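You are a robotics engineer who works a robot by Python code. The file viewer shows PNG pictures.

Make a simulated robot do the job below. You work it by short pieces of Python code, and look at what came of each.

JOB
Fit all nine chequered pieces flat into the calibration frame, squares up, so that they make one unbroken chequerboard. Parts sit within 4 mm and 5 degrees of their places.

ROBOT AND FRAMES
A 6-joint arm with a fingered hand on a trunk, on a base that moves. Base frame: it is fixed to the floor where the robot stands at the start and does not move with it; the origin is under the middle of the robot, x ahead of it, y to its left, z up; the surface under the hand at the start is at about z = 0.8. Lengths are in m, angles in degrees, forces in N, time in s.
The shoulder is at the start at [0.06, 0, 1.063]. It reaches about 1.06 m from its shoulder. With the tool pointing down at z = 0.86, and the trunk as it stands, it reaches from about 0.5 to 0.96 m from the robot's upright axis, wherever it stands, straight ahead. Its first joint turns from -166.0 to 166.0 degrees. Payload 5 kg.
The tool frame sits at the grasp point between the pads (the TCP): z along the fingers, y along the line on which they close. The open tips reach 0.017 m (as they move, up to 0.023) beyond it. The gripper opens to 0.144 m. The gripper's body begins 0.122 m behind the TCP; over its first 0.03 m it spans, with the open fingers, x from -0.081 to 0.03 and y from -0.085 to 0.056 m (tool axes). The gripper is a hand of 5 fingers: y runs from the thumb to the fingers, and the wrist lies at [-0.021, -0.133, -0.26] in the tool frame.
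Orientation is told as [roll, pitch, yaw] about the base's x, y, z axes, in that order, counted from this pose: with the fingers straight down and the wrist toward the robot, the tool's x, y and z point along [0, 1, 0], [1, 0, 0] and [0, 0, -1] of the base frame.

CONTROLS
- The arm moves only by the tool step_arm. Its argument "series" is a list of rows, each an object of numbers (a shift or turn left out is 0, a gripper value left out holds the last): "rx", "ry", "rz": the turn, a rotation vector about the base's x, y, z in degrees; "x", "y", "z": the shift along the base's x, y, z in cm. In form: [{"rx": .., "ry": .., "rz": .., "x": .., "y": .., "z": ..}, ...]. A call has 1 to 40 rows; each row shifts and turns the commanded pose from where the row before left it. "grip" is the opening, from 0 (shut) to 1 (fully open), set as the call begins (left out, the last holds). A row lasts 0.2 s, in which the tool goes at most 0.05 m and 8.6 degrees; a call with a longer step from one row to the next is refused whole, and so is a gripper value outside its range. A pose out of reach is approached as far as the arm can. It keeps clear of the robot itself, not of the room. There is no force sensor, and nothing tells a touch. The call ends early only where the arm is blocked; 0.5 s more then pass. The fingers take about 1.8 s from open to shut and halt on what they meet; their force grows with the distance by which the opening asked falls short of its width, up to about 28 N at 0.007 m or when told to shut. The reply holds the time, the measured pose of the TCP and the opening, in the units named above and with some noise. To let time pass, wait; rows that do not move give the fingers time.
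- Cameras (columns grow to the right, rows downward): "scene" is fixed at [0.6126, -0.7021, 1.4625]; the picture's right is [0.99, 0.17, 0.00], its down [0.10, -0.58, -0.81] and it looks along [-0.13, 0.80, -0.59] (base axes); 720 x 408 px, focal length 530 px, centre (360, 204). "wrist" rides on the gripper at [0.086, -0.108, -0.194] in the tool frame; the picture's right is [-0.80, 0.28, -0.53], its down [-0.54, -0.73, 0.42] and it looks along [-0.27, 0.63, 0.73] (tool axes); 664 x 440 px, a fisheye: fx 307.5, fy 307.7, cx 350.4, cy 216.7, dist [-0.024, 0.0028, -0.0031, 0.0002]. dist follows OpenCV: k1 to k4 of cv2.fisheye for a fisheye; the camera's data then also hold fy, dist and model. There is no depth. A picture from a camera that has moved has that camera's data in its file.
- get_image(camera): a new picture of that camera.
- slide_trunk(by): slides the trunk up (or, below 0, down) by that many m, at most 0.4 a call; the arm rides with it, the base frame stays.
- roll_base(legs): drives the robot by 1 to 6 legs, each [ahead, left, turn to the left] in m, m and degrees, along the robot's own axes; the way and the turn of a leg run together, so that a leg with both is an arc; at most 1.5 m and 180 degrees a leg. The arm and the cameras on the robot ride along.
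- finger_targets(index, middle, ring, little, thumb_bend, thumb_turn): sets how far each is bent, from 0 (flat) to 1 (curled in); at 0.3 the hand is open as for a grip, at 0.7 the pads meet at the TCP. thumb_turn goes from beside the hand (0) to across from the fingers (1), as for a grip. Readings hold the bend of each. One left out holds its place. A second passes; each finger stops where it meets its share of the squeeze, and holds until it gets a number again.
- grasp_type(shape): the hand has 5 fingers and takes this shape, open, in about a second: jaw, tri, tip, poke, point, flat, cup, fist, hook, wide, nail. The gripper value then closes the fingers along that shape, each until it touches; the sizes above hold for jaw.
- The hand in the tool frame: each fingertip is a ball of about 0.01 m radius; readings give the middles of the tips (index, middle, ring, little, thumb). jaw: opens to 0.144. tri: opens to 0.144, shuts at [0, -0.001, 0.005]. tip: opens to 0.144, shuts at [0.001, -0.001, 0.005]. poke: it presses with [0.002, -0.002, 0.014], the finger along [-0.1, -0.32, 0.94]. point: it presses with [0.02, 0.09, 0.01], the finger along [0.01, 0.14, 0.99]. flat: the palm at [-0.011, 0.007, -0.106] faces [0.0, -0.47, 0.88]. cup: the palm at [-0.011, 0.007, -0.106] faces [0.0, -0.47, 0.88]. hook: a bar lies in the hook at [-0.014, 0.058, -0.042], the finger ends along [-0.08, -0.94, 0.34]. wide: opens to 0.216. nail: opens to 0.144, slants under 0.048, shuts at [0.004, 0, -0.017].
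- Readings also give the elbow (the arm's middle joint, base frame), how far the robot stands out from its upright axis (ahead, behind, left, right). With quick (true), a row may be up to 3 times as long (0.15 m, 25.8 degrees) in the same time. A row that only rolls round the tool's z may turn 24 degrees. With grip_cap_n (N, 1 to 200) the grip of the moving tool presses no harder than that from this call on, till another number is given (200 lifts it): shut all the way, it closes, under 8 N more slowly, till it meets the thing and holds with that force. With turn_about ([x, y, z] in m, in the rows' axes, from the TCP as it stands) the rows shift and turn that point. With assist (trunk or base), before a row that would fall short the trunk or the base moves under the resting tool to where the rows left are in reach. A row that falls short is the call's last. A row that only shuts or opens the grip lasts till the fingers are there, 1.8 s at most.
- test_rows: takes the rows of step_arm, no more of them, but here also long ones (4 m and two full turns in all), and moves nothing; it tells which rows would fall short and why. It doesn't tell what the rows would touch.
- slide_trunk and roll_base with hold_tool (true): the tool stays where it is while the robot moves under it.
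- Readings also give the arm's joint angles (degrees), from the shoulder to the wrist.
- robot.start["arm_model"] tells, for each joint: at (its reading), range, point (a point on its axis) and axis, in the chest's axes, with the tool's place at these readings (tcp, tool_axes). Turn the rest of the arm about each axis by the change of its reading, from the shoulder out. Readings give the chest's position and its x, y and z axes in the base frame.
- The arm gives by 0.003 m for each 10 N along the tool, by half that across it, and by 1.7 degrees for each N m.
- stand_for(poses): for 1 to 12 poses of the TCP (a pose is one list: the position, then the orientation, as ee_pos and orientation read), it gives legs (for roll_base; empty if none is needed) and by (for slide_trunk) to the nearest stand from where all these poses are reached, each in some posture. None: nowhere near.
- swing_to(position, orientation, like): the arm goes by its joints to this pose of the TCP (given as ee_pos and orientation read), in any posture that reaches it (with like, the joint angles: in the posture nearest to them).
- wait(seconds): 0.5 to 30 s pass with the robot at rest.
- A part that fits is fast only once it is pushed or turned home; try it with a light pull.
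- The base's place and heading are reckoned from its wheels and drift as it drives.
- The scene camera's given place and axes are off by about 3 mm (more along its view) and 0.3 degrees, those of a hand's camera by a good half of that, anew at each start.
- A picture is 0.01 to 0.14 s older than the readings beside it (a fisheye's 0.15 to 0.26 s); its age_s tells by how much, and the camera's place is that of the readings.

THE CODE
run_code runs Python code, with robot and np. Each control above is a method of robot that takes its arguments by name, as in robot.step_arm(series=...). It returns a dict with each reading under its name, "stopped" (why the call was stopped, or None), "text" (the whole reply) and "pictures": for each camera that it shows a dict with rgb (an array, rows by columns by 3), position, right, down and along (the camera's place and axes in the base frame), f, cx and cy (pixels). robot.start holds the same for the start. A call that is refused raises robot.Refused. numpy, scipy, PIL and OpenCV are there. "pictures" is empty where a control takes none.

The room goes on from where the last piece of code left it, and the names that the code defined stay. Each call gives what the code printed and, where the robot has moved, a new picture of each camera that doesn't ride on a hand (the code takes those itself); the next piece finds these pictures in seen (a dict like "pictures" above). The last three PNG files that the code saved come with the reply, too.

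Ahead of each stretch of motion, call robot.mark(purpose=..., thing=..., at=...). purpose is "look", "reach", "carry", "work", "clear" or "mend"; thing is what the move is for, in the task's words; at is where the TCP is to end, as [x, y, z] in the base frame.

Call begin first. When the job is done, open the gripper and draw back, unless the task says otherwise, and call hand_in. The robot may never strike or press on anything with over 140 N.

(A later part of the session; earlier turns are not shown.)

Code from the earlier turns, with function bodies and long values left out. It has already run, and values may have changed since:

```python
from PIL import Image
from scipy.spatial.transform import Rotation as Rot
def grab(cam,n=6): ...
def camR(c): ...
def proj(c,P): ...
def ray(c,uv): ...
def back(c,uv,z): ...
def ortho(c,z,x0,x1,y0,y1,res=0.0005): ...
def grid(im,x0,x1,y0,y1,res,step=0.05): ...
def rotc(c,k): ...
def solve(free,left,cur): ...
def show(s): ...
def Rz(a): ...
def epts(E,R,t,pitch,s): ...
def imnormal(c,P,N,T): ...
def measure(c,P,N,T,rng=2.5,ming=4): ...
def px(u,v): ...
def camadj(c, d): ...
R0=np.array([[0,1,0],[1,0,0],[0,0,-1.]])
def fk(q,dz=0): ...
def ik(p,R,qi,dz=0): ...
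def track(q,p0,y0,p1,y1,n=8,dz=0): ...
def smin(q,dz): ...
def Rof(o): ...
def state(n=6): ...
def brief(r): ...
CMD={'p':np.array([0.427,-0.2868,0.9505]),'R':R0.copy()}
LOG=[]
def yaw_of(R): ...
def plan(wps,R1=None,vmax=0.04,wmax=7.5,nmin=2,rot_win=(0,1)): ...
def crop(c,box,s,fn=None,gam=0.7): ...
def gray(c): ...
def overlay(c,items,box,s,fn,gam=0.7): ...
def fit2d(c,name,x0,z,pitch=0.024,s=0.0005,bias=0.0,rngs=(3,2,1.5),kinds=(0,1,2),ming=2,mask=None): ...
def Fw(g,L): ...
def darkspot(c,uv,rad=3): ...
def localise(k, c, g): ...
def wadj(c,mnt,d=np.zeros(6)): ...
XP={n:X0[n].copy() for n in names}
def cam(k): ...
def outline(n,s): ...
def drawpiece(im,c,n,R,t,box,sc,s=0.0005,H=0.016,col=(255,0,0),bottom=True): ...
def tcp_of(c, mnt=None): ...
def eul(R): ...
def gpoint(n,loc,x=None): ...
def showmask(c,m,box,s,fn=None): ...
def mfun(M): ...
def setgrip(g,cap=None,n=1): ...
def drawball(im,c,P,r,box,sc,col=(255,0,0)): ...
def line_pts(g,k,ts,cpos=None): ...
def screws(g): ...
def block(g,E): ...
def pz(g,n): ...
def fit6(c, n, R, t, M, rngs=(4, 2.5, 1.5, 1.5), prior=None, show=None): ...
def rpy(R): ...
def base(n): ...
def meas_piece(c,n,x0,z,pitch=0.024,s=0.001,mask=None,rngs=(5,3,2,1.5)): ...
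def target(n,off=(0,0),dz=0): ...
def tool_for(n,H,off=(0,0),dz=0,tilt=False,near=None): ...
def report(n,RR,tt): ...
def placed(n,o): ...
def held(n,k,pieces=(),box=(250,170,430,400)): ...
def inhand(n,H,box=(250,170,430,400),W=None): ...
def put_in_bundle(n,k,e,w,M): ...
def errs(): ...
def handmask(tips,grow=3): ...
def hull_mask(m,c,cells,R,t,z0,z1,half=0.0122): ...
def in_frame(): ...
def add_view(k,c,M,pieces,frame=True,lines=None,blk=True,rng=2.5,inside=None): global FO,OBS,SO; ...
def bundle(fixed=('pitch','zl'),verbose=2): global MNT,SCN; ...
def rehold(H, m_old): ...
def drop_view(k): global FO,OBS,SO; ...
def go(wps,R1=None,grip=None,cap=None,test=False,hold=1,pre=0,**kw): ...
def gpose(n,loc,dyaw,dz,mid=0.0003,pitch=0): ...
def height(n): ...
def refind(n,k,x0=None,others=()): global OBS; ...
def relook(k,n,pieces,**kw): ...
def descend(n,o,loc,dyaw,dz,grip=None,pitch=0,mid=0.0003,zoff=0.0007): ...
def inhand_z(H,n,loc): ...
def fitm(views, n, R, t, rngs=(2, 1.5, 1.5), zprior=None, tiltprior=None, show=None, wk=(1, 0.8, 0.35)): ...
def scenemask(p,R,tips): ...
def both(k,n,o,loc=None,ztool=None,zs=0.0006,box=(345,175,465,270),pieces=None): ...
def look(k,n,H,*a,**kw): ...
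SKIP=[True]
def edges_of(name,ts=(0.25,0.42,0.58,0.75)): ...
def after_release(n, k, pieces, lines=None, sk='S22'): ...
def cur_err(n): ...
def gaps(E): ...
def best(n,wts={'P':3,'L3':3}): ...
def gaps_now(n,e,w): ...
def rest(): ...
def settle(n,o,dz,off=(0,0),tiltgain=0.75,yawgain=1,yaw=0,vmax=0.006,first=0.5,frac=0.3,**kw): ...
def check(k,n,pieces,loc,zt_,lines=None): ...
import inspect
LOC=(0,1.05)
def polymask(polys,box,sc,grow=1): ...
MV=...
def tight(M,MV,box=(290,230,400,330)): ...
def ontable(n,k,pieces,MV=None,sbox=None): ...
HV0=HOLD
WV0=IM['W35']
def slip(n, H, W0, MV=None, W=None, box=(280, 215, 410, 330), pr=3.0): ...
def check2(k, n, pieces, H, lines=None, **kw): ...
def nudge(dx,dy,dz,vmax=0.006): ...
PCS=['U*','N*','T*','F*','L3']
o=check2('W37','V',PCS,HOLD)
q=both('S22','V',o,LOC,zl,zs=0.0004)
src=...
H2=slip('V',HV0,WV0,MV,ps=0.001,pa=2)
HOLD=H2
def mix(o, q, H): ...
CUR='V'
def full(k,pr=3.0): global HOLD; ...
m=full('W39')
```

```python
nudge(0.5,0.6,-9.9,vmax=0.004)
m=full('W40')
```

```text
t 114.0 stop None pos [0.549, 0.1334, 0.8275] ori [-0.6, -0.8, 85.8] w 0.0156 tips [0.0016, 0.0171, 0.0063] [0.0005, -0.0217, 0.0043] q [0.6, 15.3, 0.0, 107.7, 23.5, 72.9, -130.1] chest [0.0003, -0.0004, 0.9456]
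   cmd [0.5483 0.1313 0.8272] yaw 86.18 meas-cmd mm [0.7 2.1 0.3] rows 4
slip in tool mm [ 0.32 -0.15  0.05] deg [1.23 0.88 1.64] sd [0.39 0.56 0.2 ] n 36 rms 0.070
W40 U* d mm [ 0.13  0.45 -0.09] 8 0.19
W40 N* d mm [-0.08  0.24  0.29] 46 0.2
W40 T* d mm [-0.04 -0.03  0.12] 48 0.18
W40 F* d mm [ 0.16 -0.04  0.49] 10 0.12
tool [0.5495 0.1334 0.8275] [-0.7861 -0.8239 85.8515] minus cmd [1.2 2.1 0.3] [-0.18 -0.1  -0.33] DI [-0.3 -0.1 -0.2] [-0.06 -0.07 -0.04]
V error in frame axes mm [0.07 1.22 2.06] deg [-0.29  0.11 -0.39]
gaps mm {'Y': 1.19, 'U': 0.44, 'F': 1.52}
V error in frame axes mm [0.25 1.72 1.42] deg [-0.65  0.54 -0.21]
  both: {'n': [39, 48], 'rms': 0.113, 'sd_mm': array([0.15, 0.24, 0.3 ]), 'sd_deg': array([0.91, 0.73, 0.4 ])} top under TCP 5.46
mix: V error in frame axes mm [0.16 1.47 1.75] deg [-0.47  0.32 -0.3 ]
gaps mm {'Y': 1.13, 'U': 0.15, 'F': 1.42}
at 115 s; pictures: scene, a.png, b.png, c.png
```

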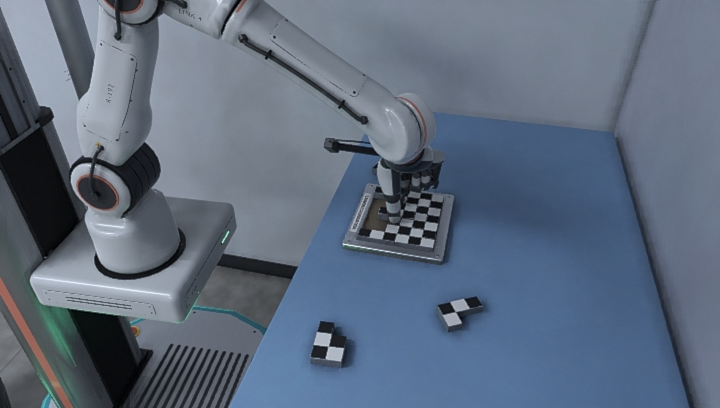

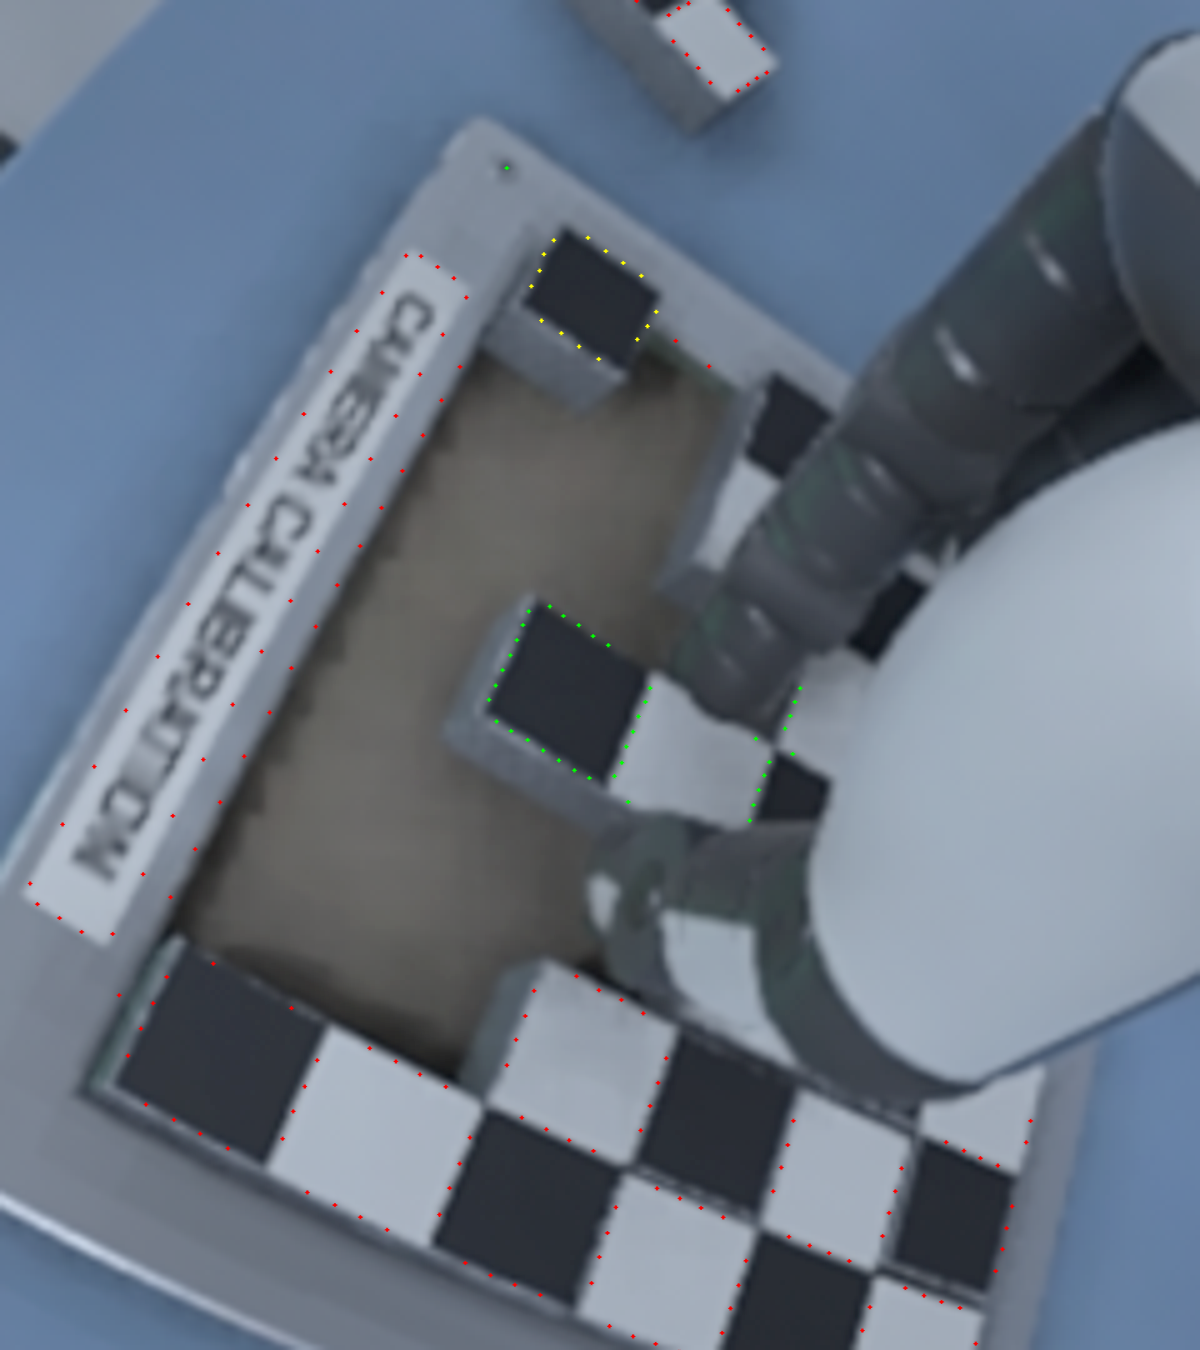

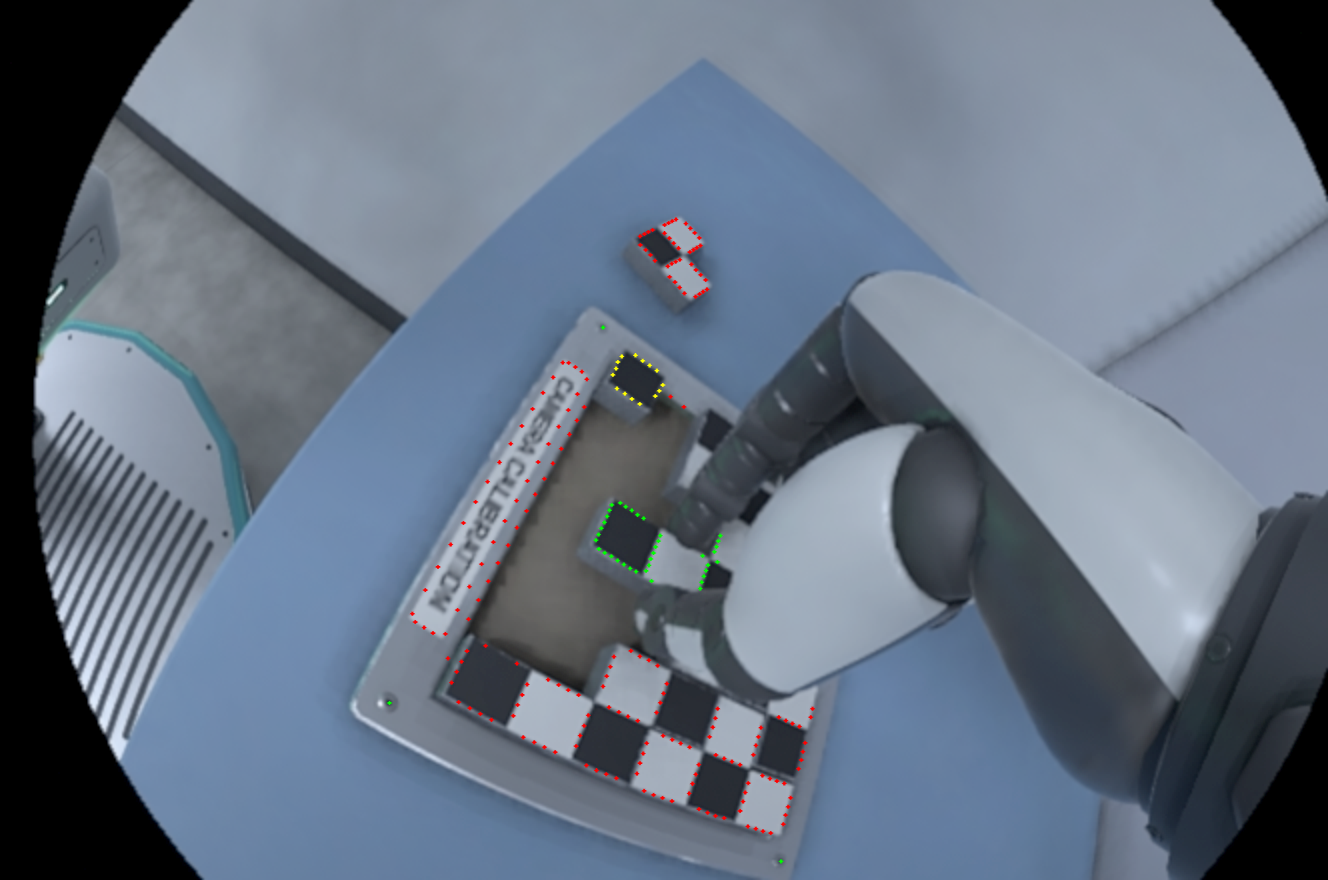

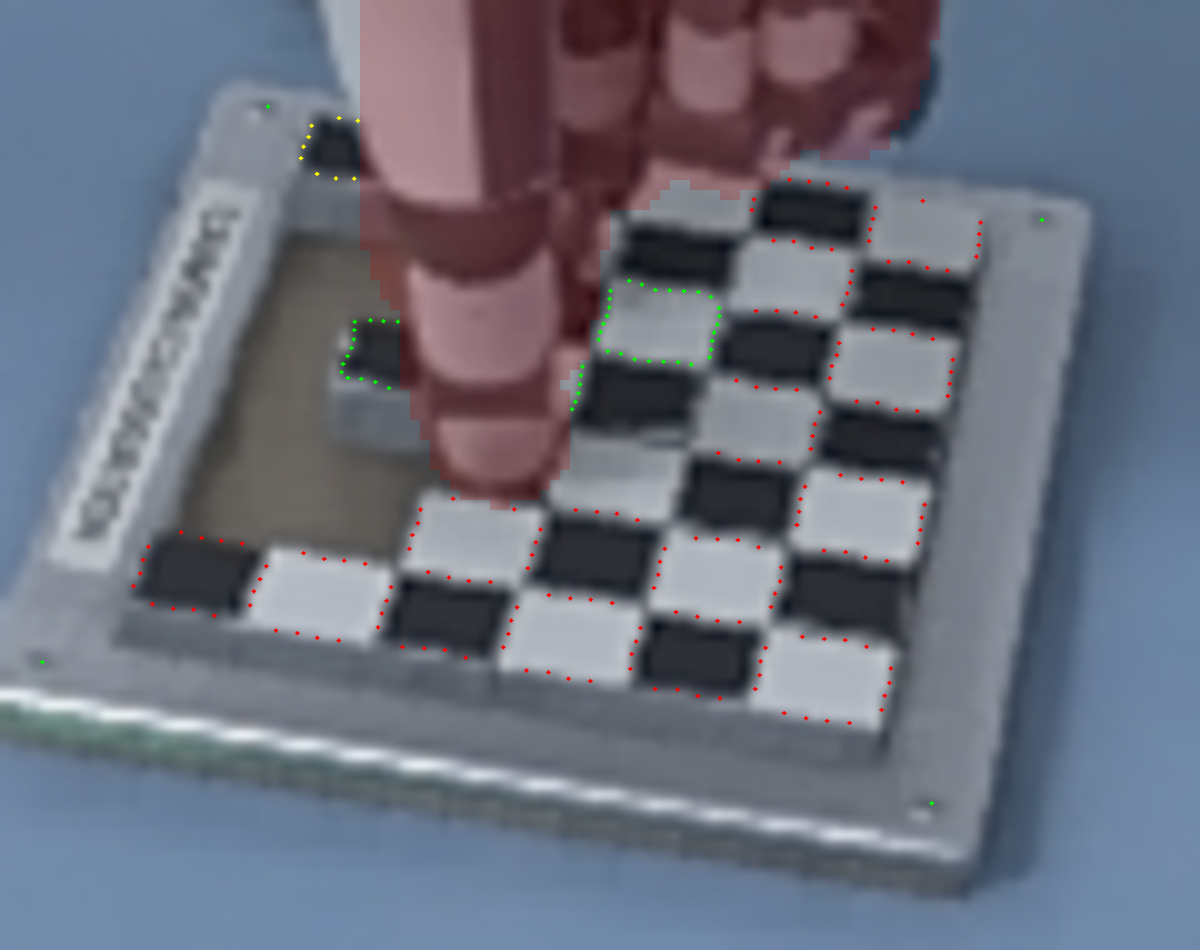

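```python
nudge(-0.1,-0.8,-1.0)
m=full('W41')
```

```text
t 115.1 stop None pos [0.5493, 0.1325, 0.8254] ori [-0.6, -0.8, 85.8] w 0.0156 tips [0.0016, 0.0171, 0.0063] [0.0005, -0.0217, 0.0043] q [0.7, 15.4, 0.0, 107.8, 23.6, 72.9, -130.3] chest [0.0003, -0.0004, 0.9456]
   cmd [0.5481 0.1305 0.8262] yaw 86.18 meas-cmd mm [ 1.2  2.  -0.8] rows 1
slip in tool mm [-0.12  0.06  0.26] deg [1.45 0.24 0.38] sd [0.4  0.55 0.2 ] n 35 rms 0.053
W41 U* d mm [ 0.12  0.63 -0.7 ] 9 0.25
W41 N* d mm [-0.04  0.11  0.1 ] 45 0.22
W41 T* d mm [-0.02 -0.05  0.07] 48 0.21
W41 F* d mm [0.14 0.03 0.41] 10 0.15
tool [0.5494 0.1324 0.8262] [-0.7702 -0.8295 85.8492] minus cmd [1.3 1.9 0. ] [-0.16 -0.11 -0.33] DI [ 0.3  1.  -0.9] [ 0.   -0.05 -0.06]
V error in frame axes mm [0.21 0.7  0.59] deg [-0.52 -0.52  0.87]
gaps mm {'Y': 1.07, 'U': 0.39, 'F': 0.94}
V error in frame axes mm [0.3  1.03 0.21] deg [-0.54  0.36  1.1 ]
  both: {'n': [40, 50], 'rms': 0.093, 'sd_mm': array([0.14, 0.25, 0.27]), 'sd_deg': array([0.75, 0.68, 0.4 ])} top under TCP 5.41
mix: V error in frame axes mm [0.25 0.87 0.4 ] deg [-0.53 -0.08  0.99]
gaps mm {'Y': 1.02, 'U': 0.17, 'F': 0.84}
at 116 s; pictures: scene, a.png, b.png, c.png
```

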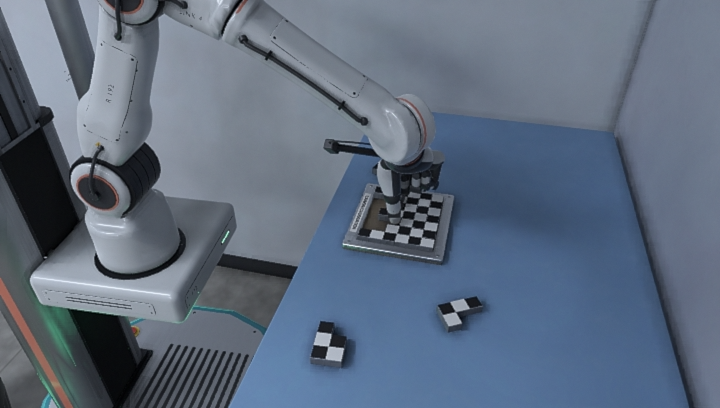

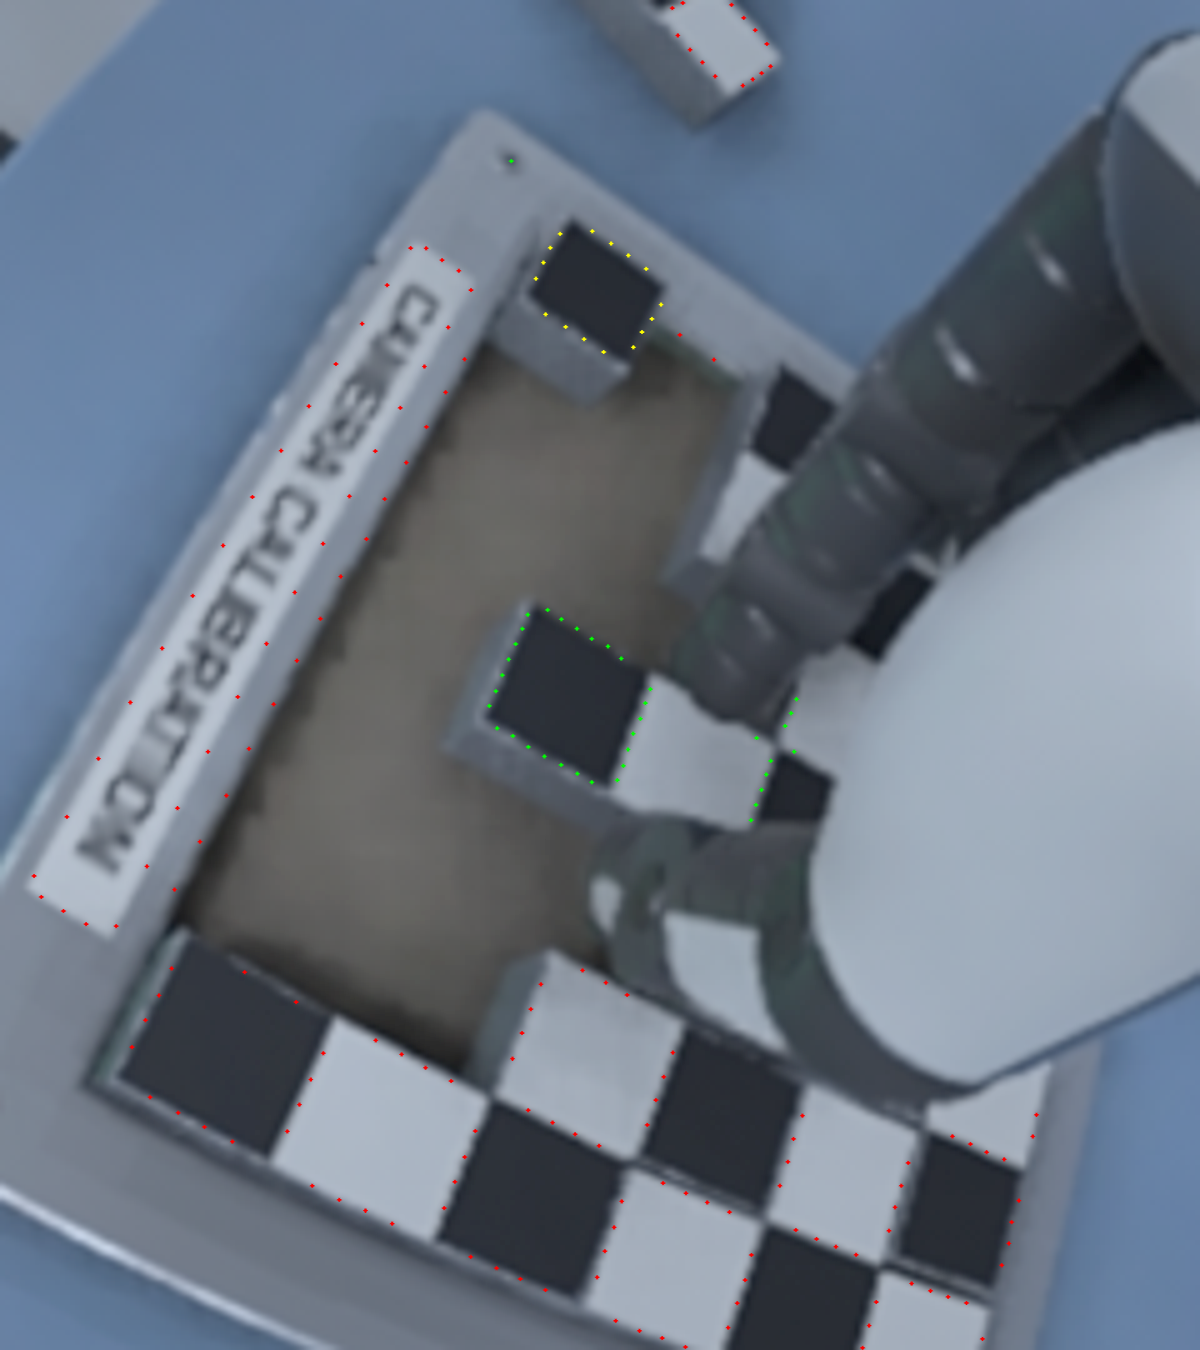

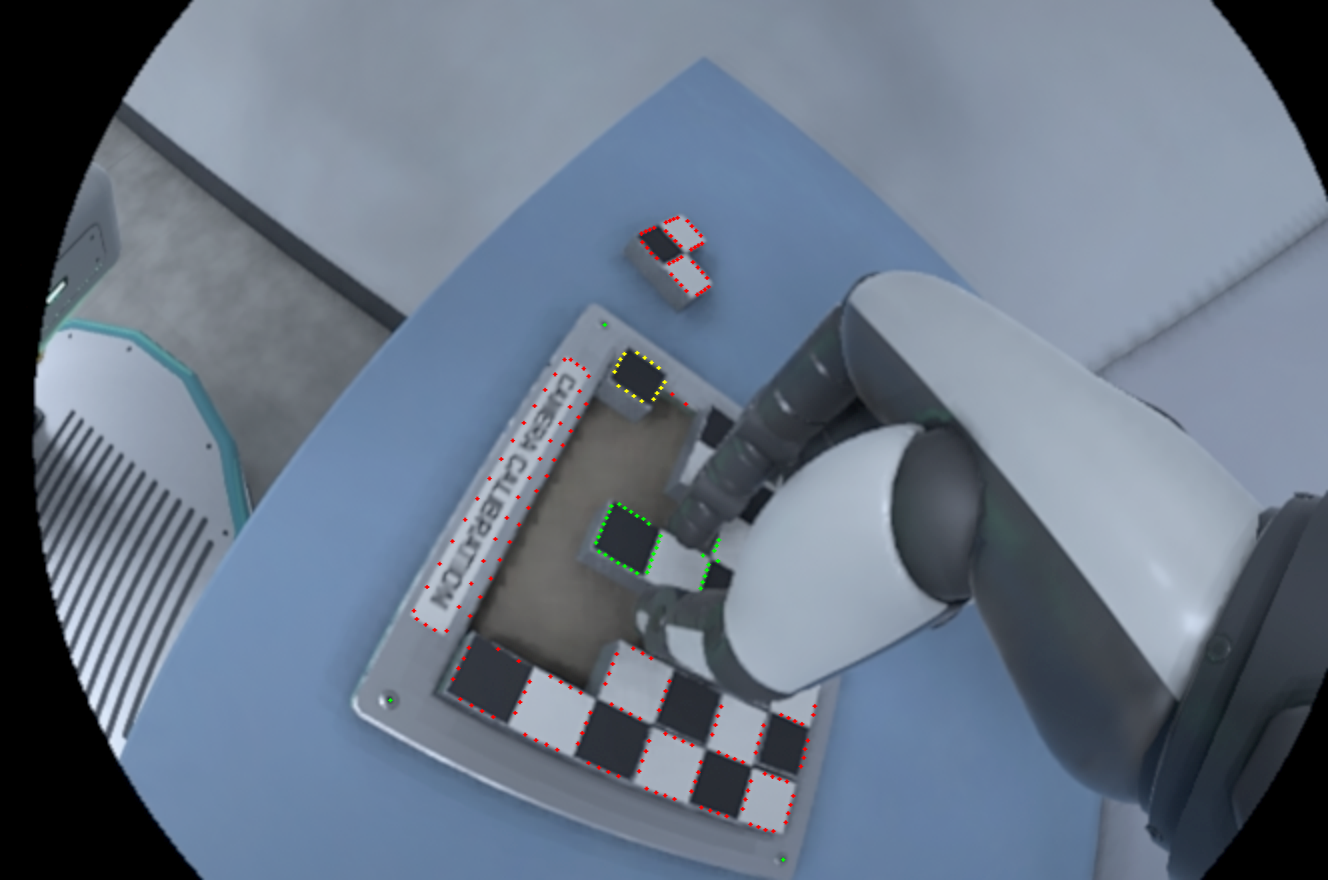

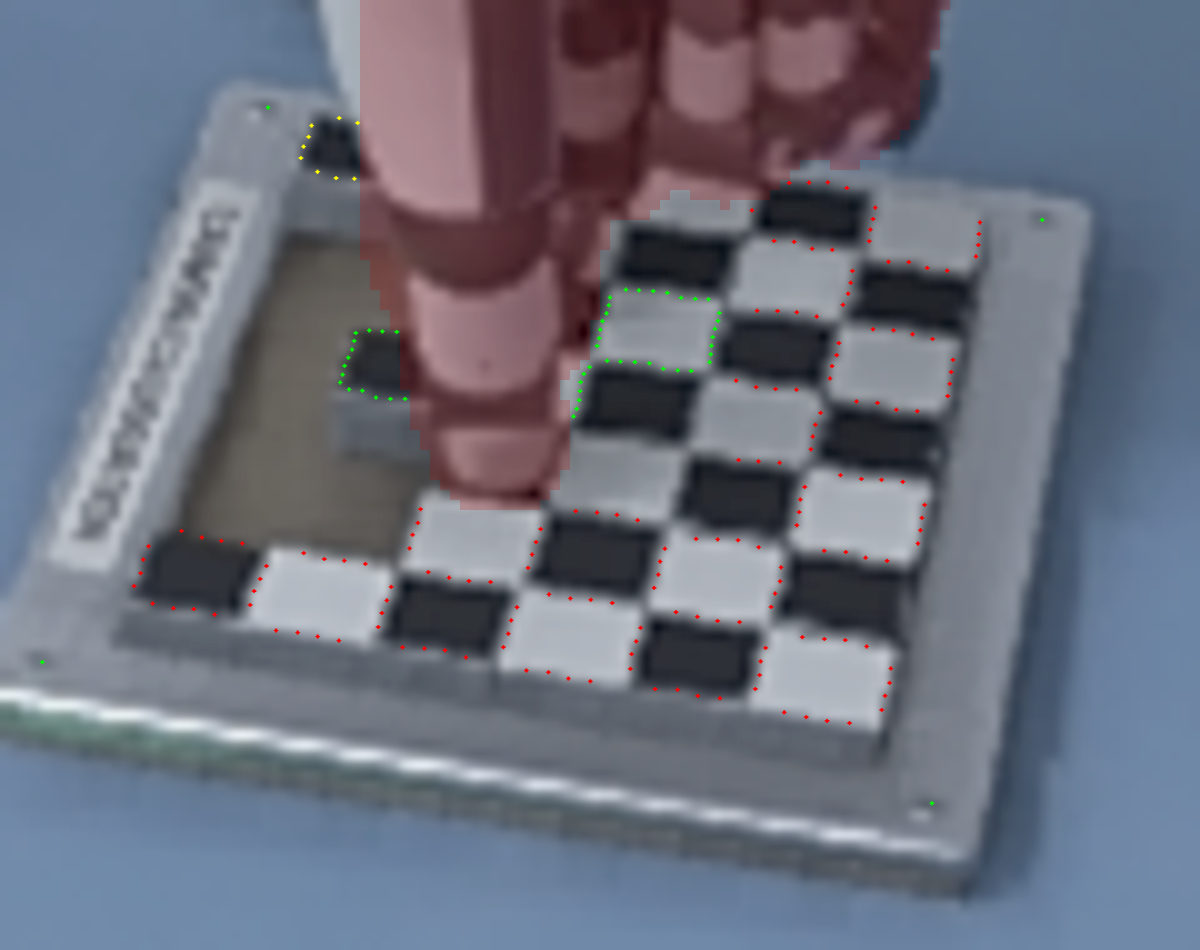

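```python
robot.mark(purpose='clear',thing='V-shaped chequered piece',at=[float(v) for v in CMD['p']+[0,0,0.025]])
setgrip(0.185,n=2); rest()
o=after_release('V','W42',['N*','T*','F*','L3'])
```

```text
t 117.3 stop None pos [0.5493, 0.1322, 0.8255] ori [-0.6, -0.8, 85.8] w 0.0277 tips [-0.0006, 0.0236, 0.0057] [-0.0003, -0.0243, 0.0043] q [0.7, 15.4, 0.0, 107.8, 23.6, 72.9, -130.3] chest [0.0002, -0.0004, 0.9456]
W42 N* d mm [0.01 0.11 0.12] 41 0.18
W42 T* d mm [-0.06 -0.    0.06] 47 0.18
W42 F* d mm [ 0.33 -0.02  0.75] 10 0.15
W42 L3 d mm [-0.03 -0.01 -0.24] 40 0.12
tool [0.5494 0.1324 0.8264] [-0.8102 -0.8621 85.8589] minus cmd [1.3 1.9 0.2] [-0.2  -0.14 -0.32] DI [ 0.2  0.9 -1. ] [ 0.03 -0.09 -0.05]
V error in frame axes mm [0.43 0.83 0.06] deg [-0.05  0.08  1.33]
  both: {'n': [48, 43], 'rms': 0.084, 'sd_mm': array([0.16, 0.26, 0.31]), 'sd_deg': array([0.68, 0.64, 0.4 ])} top under TCP 6.24
at 118 s; pictures: scene, a.png, b.png, c.png
```

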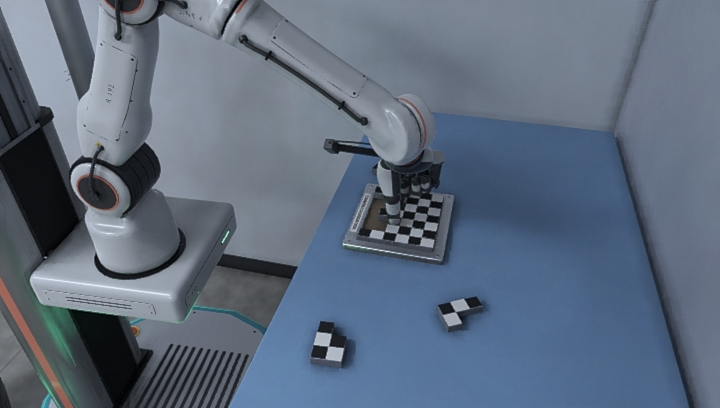

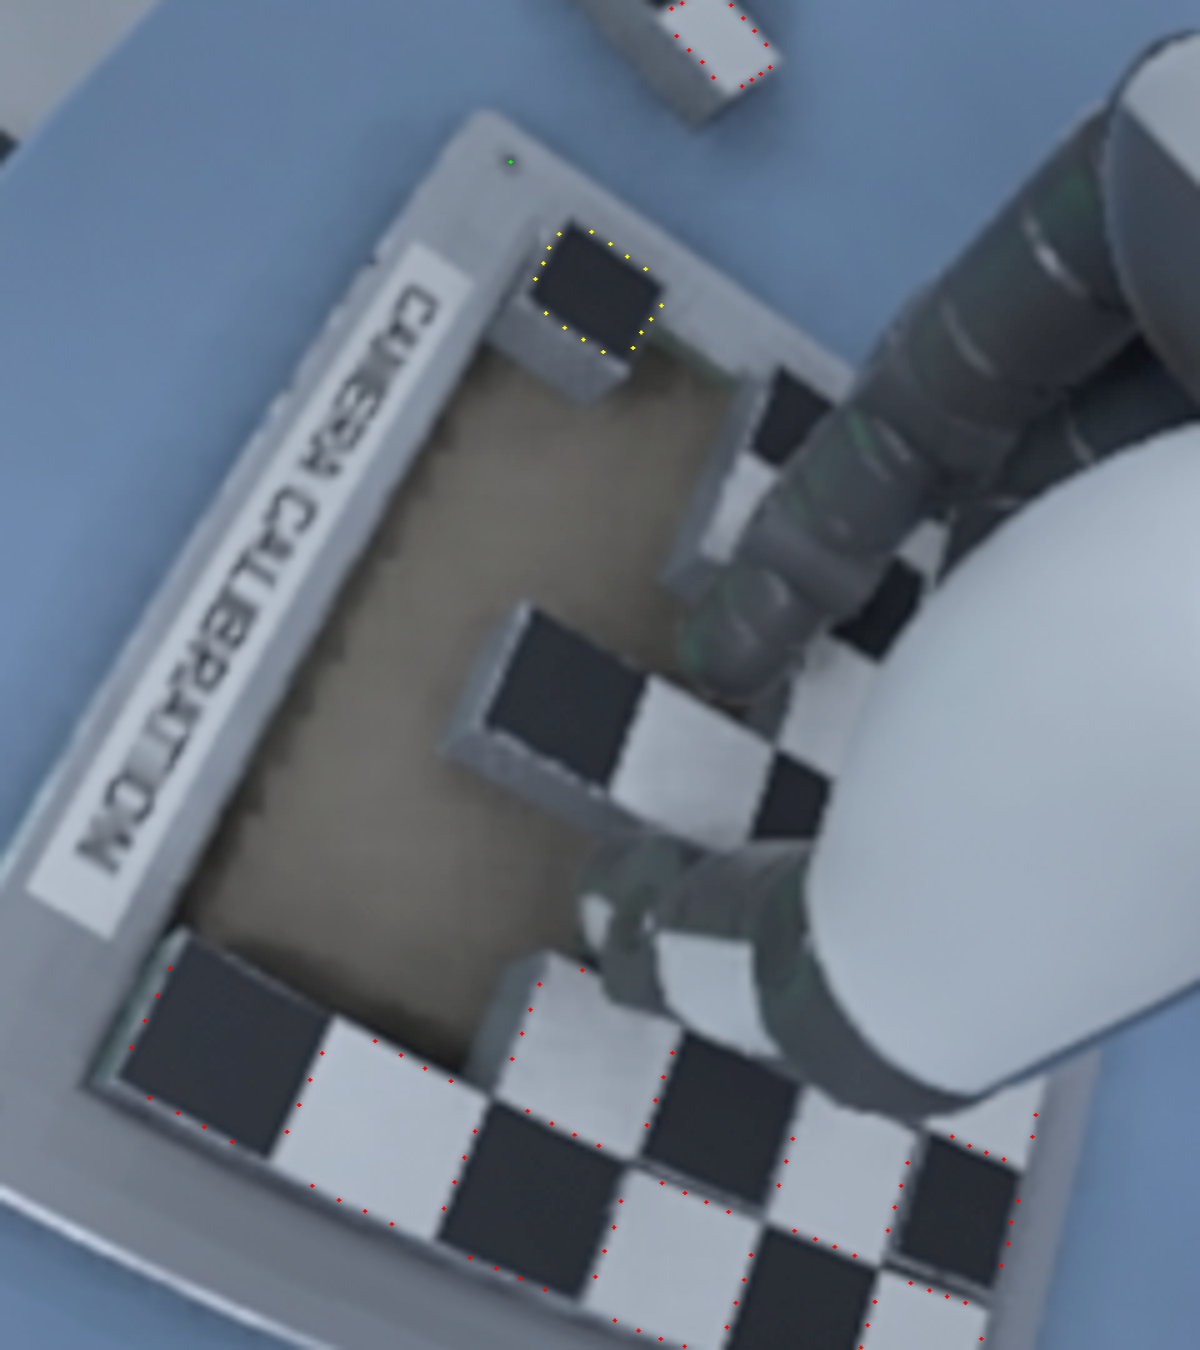

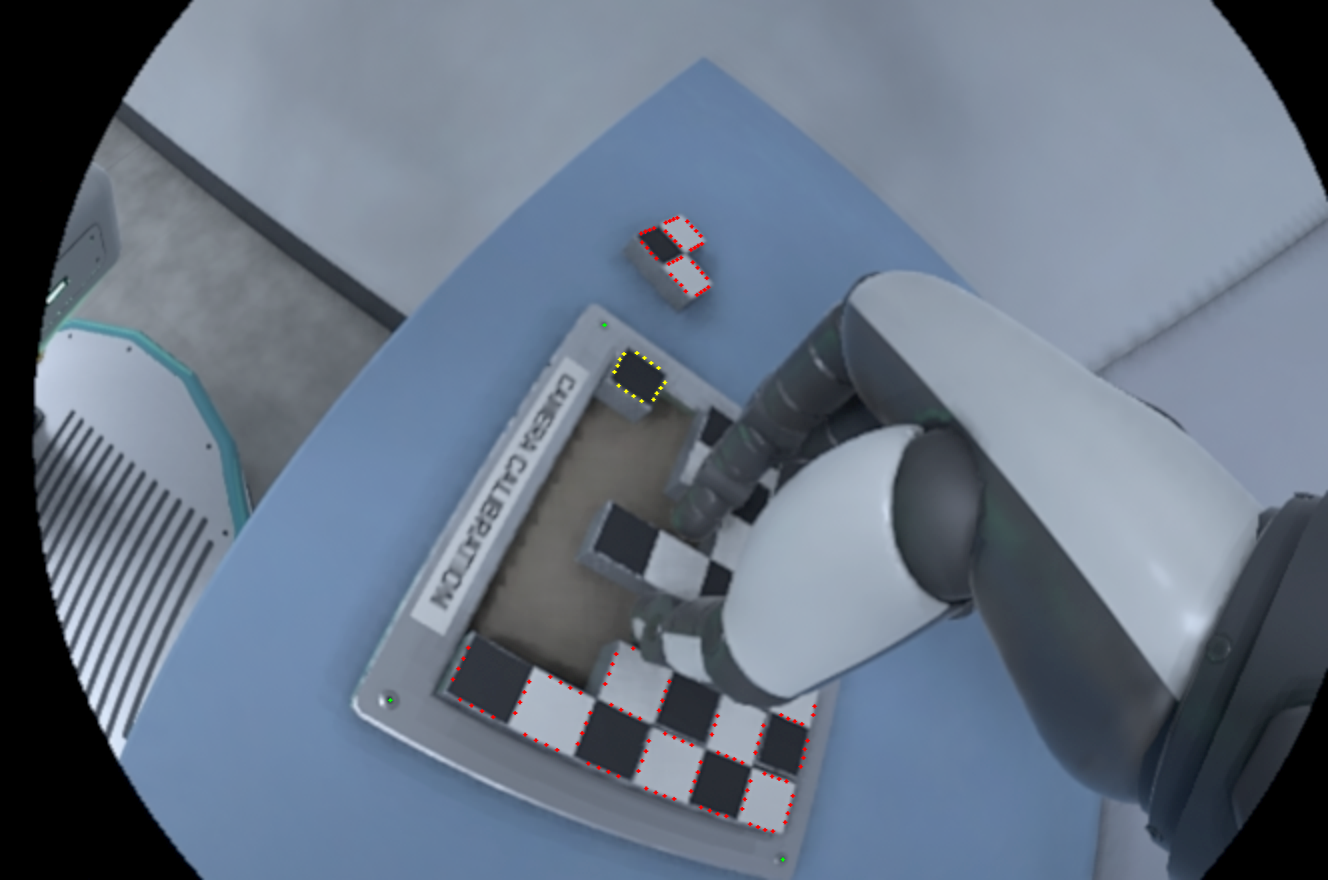

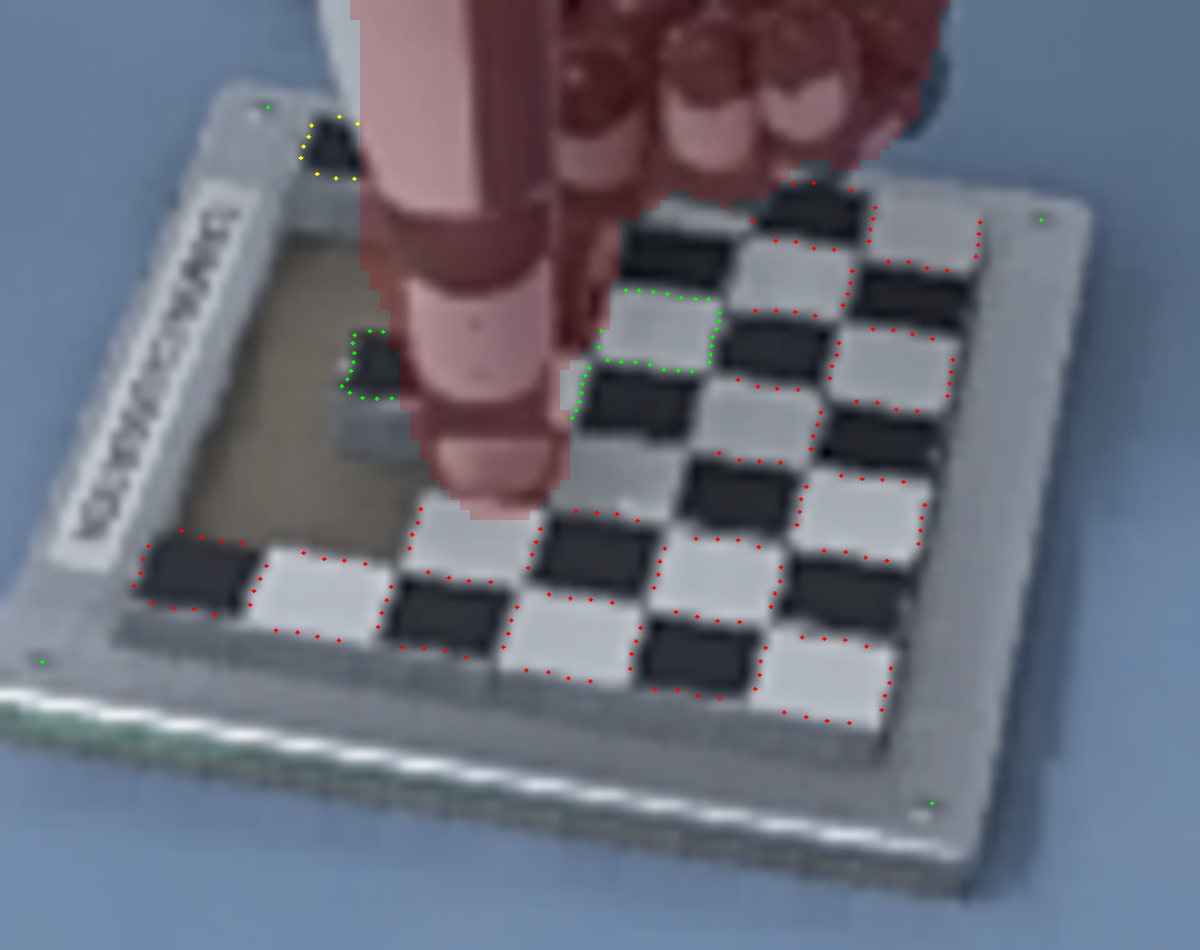

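```python
put_in_bundle('V','W42',o['e'],o['w'],o['M'])
CUR='L4'; LOC=(0.22,-0.5)
pg,Rg=gpose('L4',LOC,-90,0.0058); print(pg,eul(Rg))
hov=pg+[0,0,0.022]-np.array([0.0008,0.0005,0.0003])
p1=CMD['p']+[0,0,0.024]
go([p1,p1+[0.01,-0.03,0.02],hov+[-0.01,0.03,0.02],hov],(Rg,yaw_of(Rg)-yaw_of(CMD['R'])),test=True,rot_win=(0.15,0.95))
ppl=target('L4')[1]+target('L4')[0]@np.r_[np.array(LOC)*0.024,0.0058]; print(ppl)
go([p1,hov,pg,hov+[0,0,0.02],ppl+[0,0,0.03],ppl],(Rz(-94.66)@R0,-94.66-yaw_of(CMD['R'])),test=True)
```

```text
[ 0.6641 -0.1075  0.8214] [  0.      0.    -64.496]
28 every row is in reach
[0.5069 0.1462 0.8262]
27 every row is in reach
at 118 s; pictures: scene
```

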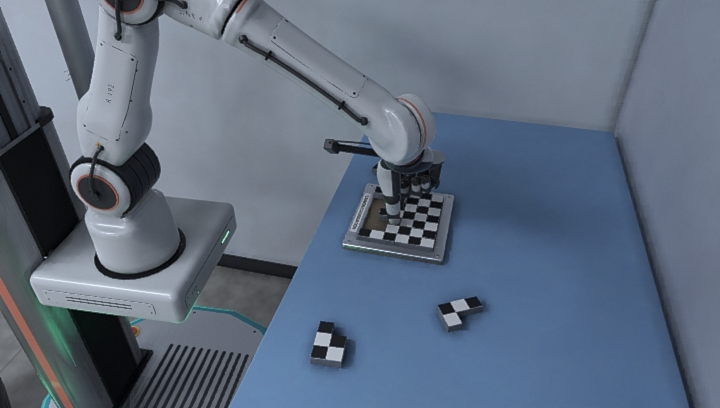

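```python
go([p1],CMD['R'],vmax=0.012,hold=0)
robot.mark(purpose='reach',thing='four-square L chequered piece',at=[float(v) for v in pg])
go([p1+[0.015,-0.035,0.018],hov+[-0.012,0.03,0.018],hov],(Rg,yaw_of(Rg)-yaw_of(CMD['R'])),grip=0.44,rot_win=(0.0,0.97),wmax=8.4,hold=0); rest()
SKIP[0]=False
o=look('W43',None,None,['L4','P','T*','N*','F*'],dob=False,lines=[],blk=False)
```

```text
t 118.9 stop None pos [0.5495, 0.1321, 0.8494] ori [-0.7, -0.8, 85.8] w 0.0271 tips [-0.0004, 0.023, 0.0058] [-0.0003, -0.0243, 0.0043] q [0.7, 13.7, 0.0, 106.4, 21.6, 75.6, -128.8] chest [0.0002, -0.0004, 0.9456]
   cmd [0.5481 0.1305 0.8502] yaw 86.18 meas-cmd mm [ 1.4  1.6 -0.8] rows 3
t 123.3 stop None pos [0.6634, -0.107, 0.8438] ori [-0.1, 0.3, -64.4] w 0.0622 tips [-0.0001, 0.0418, 0.0059] [0.0001, -0.0432, 0.0039] q [-0.5, 18.5, 0.0, 100.4, -59.7, 61.5, 72.9] chest [0.0004, -0.0006, 0.9457]
   cmd [ 0.6633 -0.108   0.8431] yaw -64.50 meas-cmd mm [0.1 1.  0.7] rows 21
W43 L4 d mm [-0.01 -0.06  0.1 ] 45 0.25
W43 P d mm [ 0.02 -0.02  0.12] 41 0.06
W43 T* d mm [0. 0. 0.] 0 0
W43 N* d mm [0. 0. 0.] 0 0
W43 F* d mm [0. 0. 0.] 0 0
tool [ 0.6649 -0.1051  0.8439] [ -0.1512   0.1511 -64.3799] minus cmd [1.6 2.9 0.8] [-0.15  0.15  0.12] DI [-0.5  0.  -0.7] [ 0.04 -0.05  0.04]
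at 124 s; pictures: scene, a.png, b.png
```

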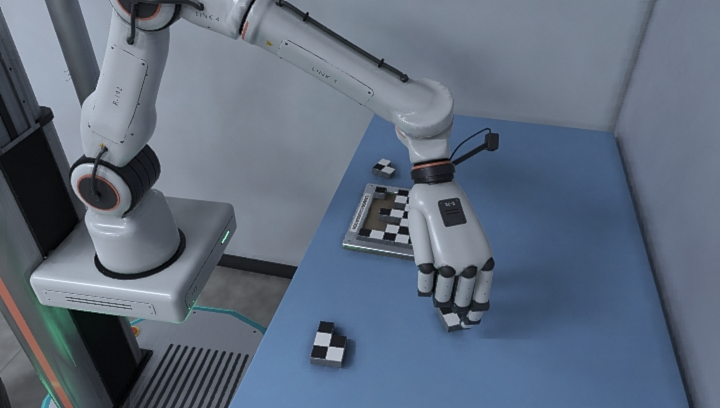

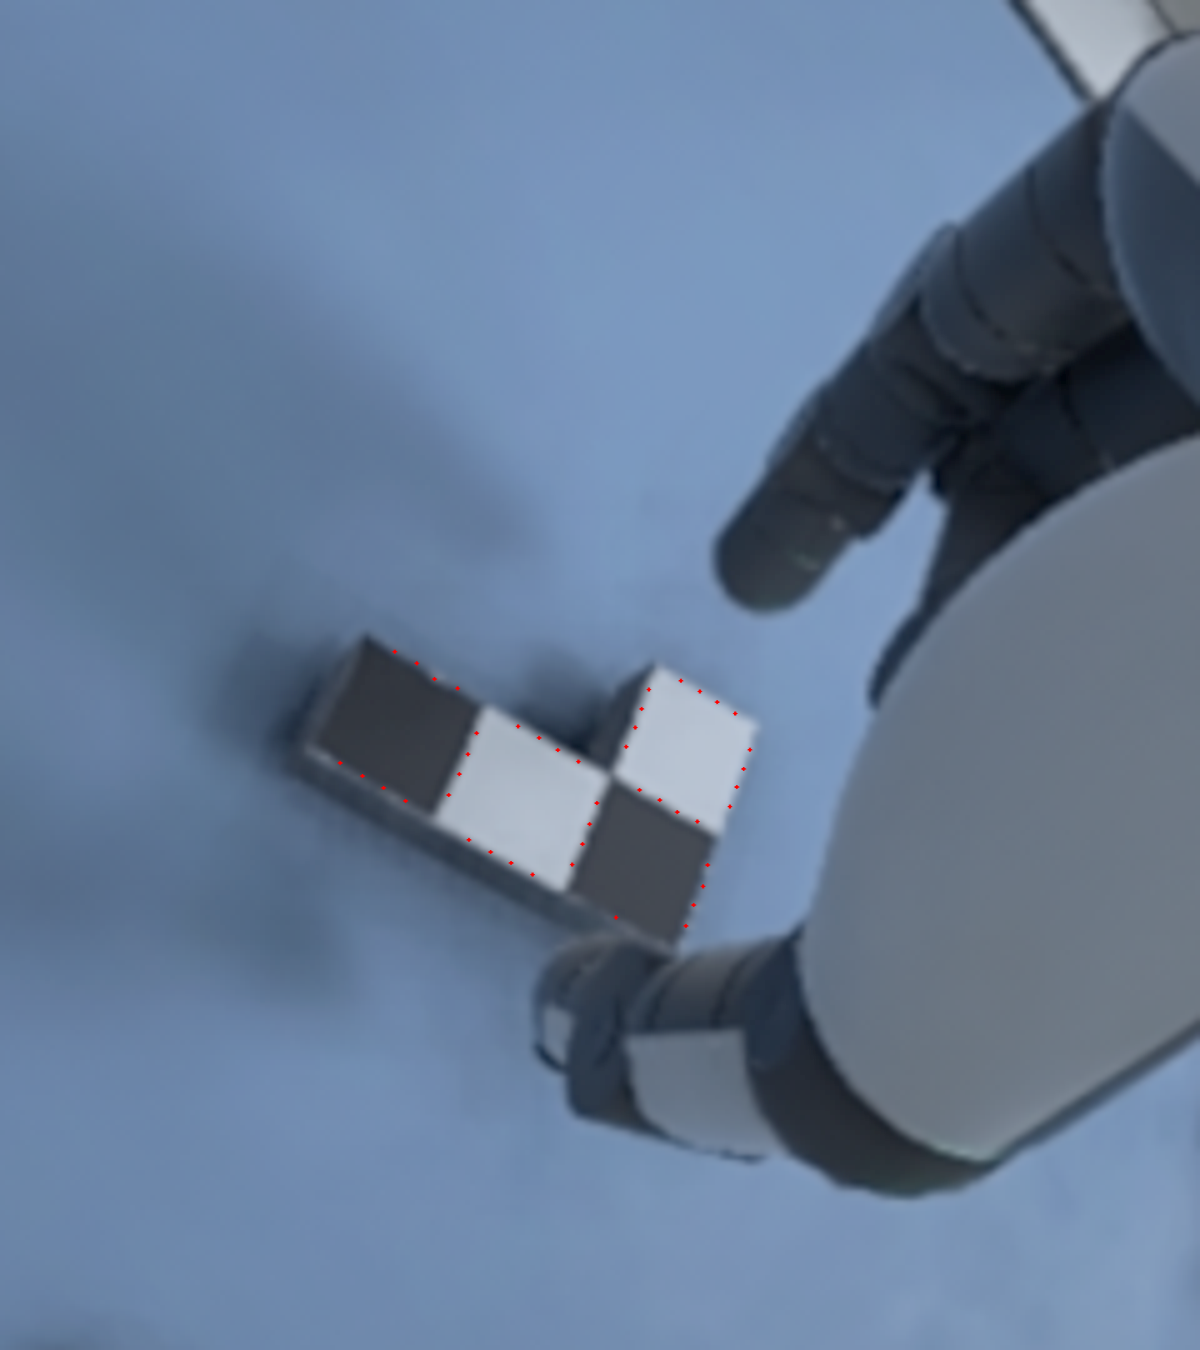

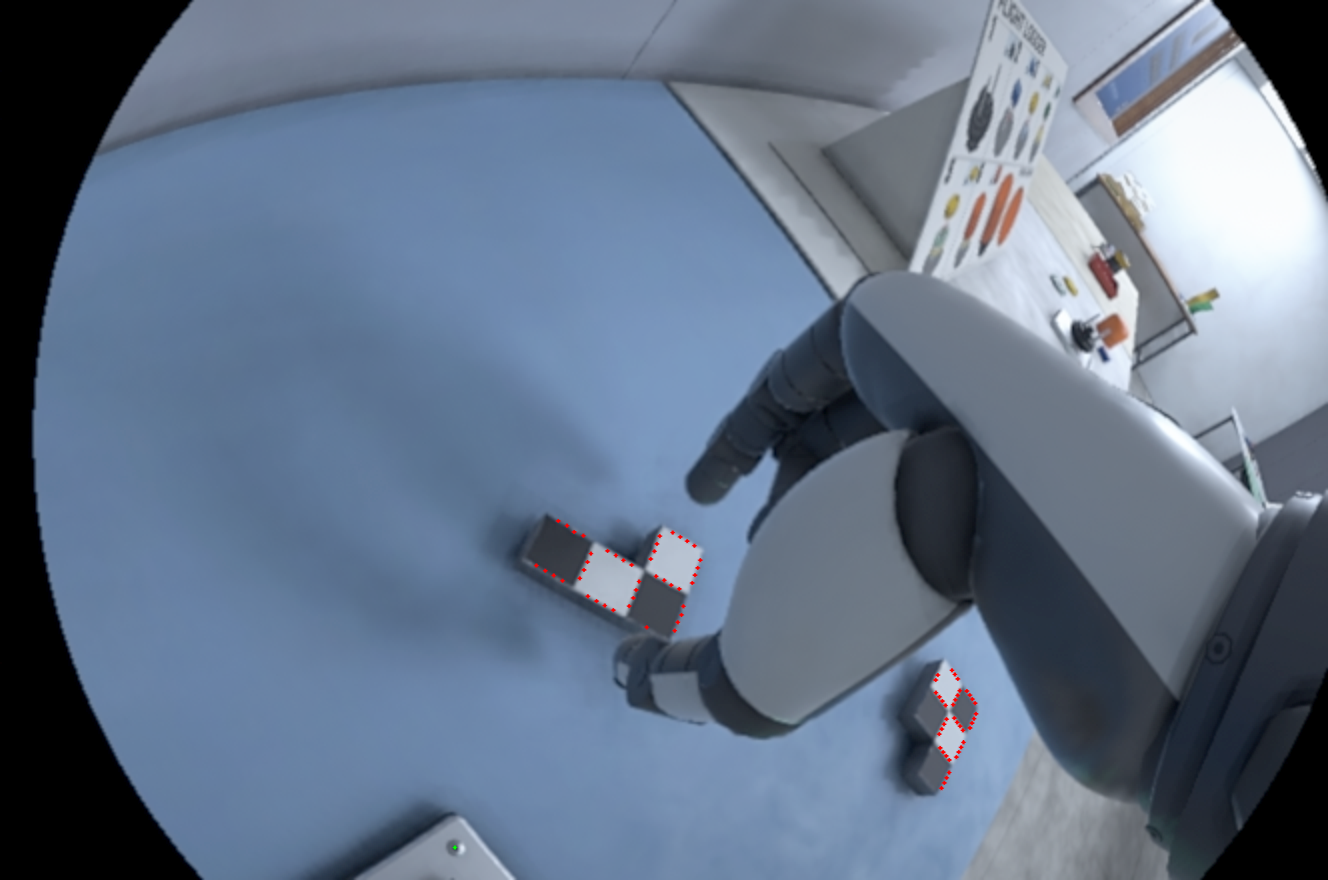

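```python
descend('L4',o,LOC,-90,0.0058,pitch=0,mid=-0.0008,zoff=0.0005); rest(); height('L4')
```

```text
descend mm [ -0.3  -3.4 -22.2] to [ 0.6646 -0.1085  0.8214]
t 125.7 stop None pos [0.6632, -0.1093, 0.822] ori [0.2, -0.4, -64.5] w 0.0622 tips [-0.0001, 0.0418, 0.0059] [0.0001, -0.0432, 0.0039] q [-0.3, 19.6, 0.0, 102.4, -61.3, 58.4, 77.2] chest [0.0003, -0.0006, 0.9456]
   cmd [ 0.6629 -0.1113  0.8209] yaw -64.61 meas-cmd mm [0.3 2.  1.1] rows 6
TCP over top mm: by picture 6.8, by reading 6.2, by camera pose 6.8
tips in piece mm [array([  3.7, -54.2,   1.2]), array([ 4.1, 30.8,  2.7])]
at 126 s; pictures: scene
```

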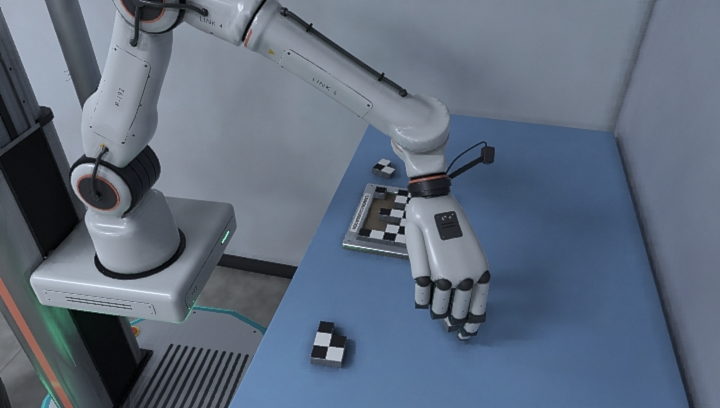

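```python
go([CMD['p']+Rz(XP['L4'][2])@np.array([0.0015,0,-0.001])],CMD['R'],nmin=1,hold=0)
setgrip(0,10); rest(); HOLD,Wg,Mg=held('L4','Wg')
```

```text
t 126.6 stop None pos [0.664, -0.1094, 0.8202] ori [0.1, -0.4, -64.4] w 0.0622 tips [-0.0001, 0.0418, 0.0059] [0.0001, -0.0432, 0.0039] q [-0.3, 19.9, 0.0, 102.3, -61.3, 58.4, 77.2] chest [0.0005, -0.0006, 0.9456]
   cmd [ 0.6643 -0.1107  0.8199] yaw -64.61 meas-cmd mm [-0.3  1.3  0.3] rows 1
t 127.9 stop None pos [0.664, -0.1094, 0.8204] ori [0.1, -0.4, -64.4] w 0.045 tips [0.0005, 0.0321, 0.0048] [-0.0005, -0.0318, 0.0039] q [-0.3, 19.9, 0.0, 102.3, -61.3, 58.4, 77.2] chest [0.0004, -0.0006, 0.9456]
tool [ 0.6651 -0.109   0.8213] [  0.041   -0.4203 -64.416 ] piece [ 1.38  1.03 26.52] top over its rest mm 1.35 moved [ 1.9 -3.1  1.3] {'n': 73, 'rms': 0.074, 'sd_mm': array([0.12, 0.67, 1.11]), 'sd_deg': array([0.58, 0.67, 0.23])}
tips in piece mm [array([  3.3, -42.2,  -0.9]), array([ 4.2, 20.9, -0.6])]
at 128 s; pictures: scene, a.png
```

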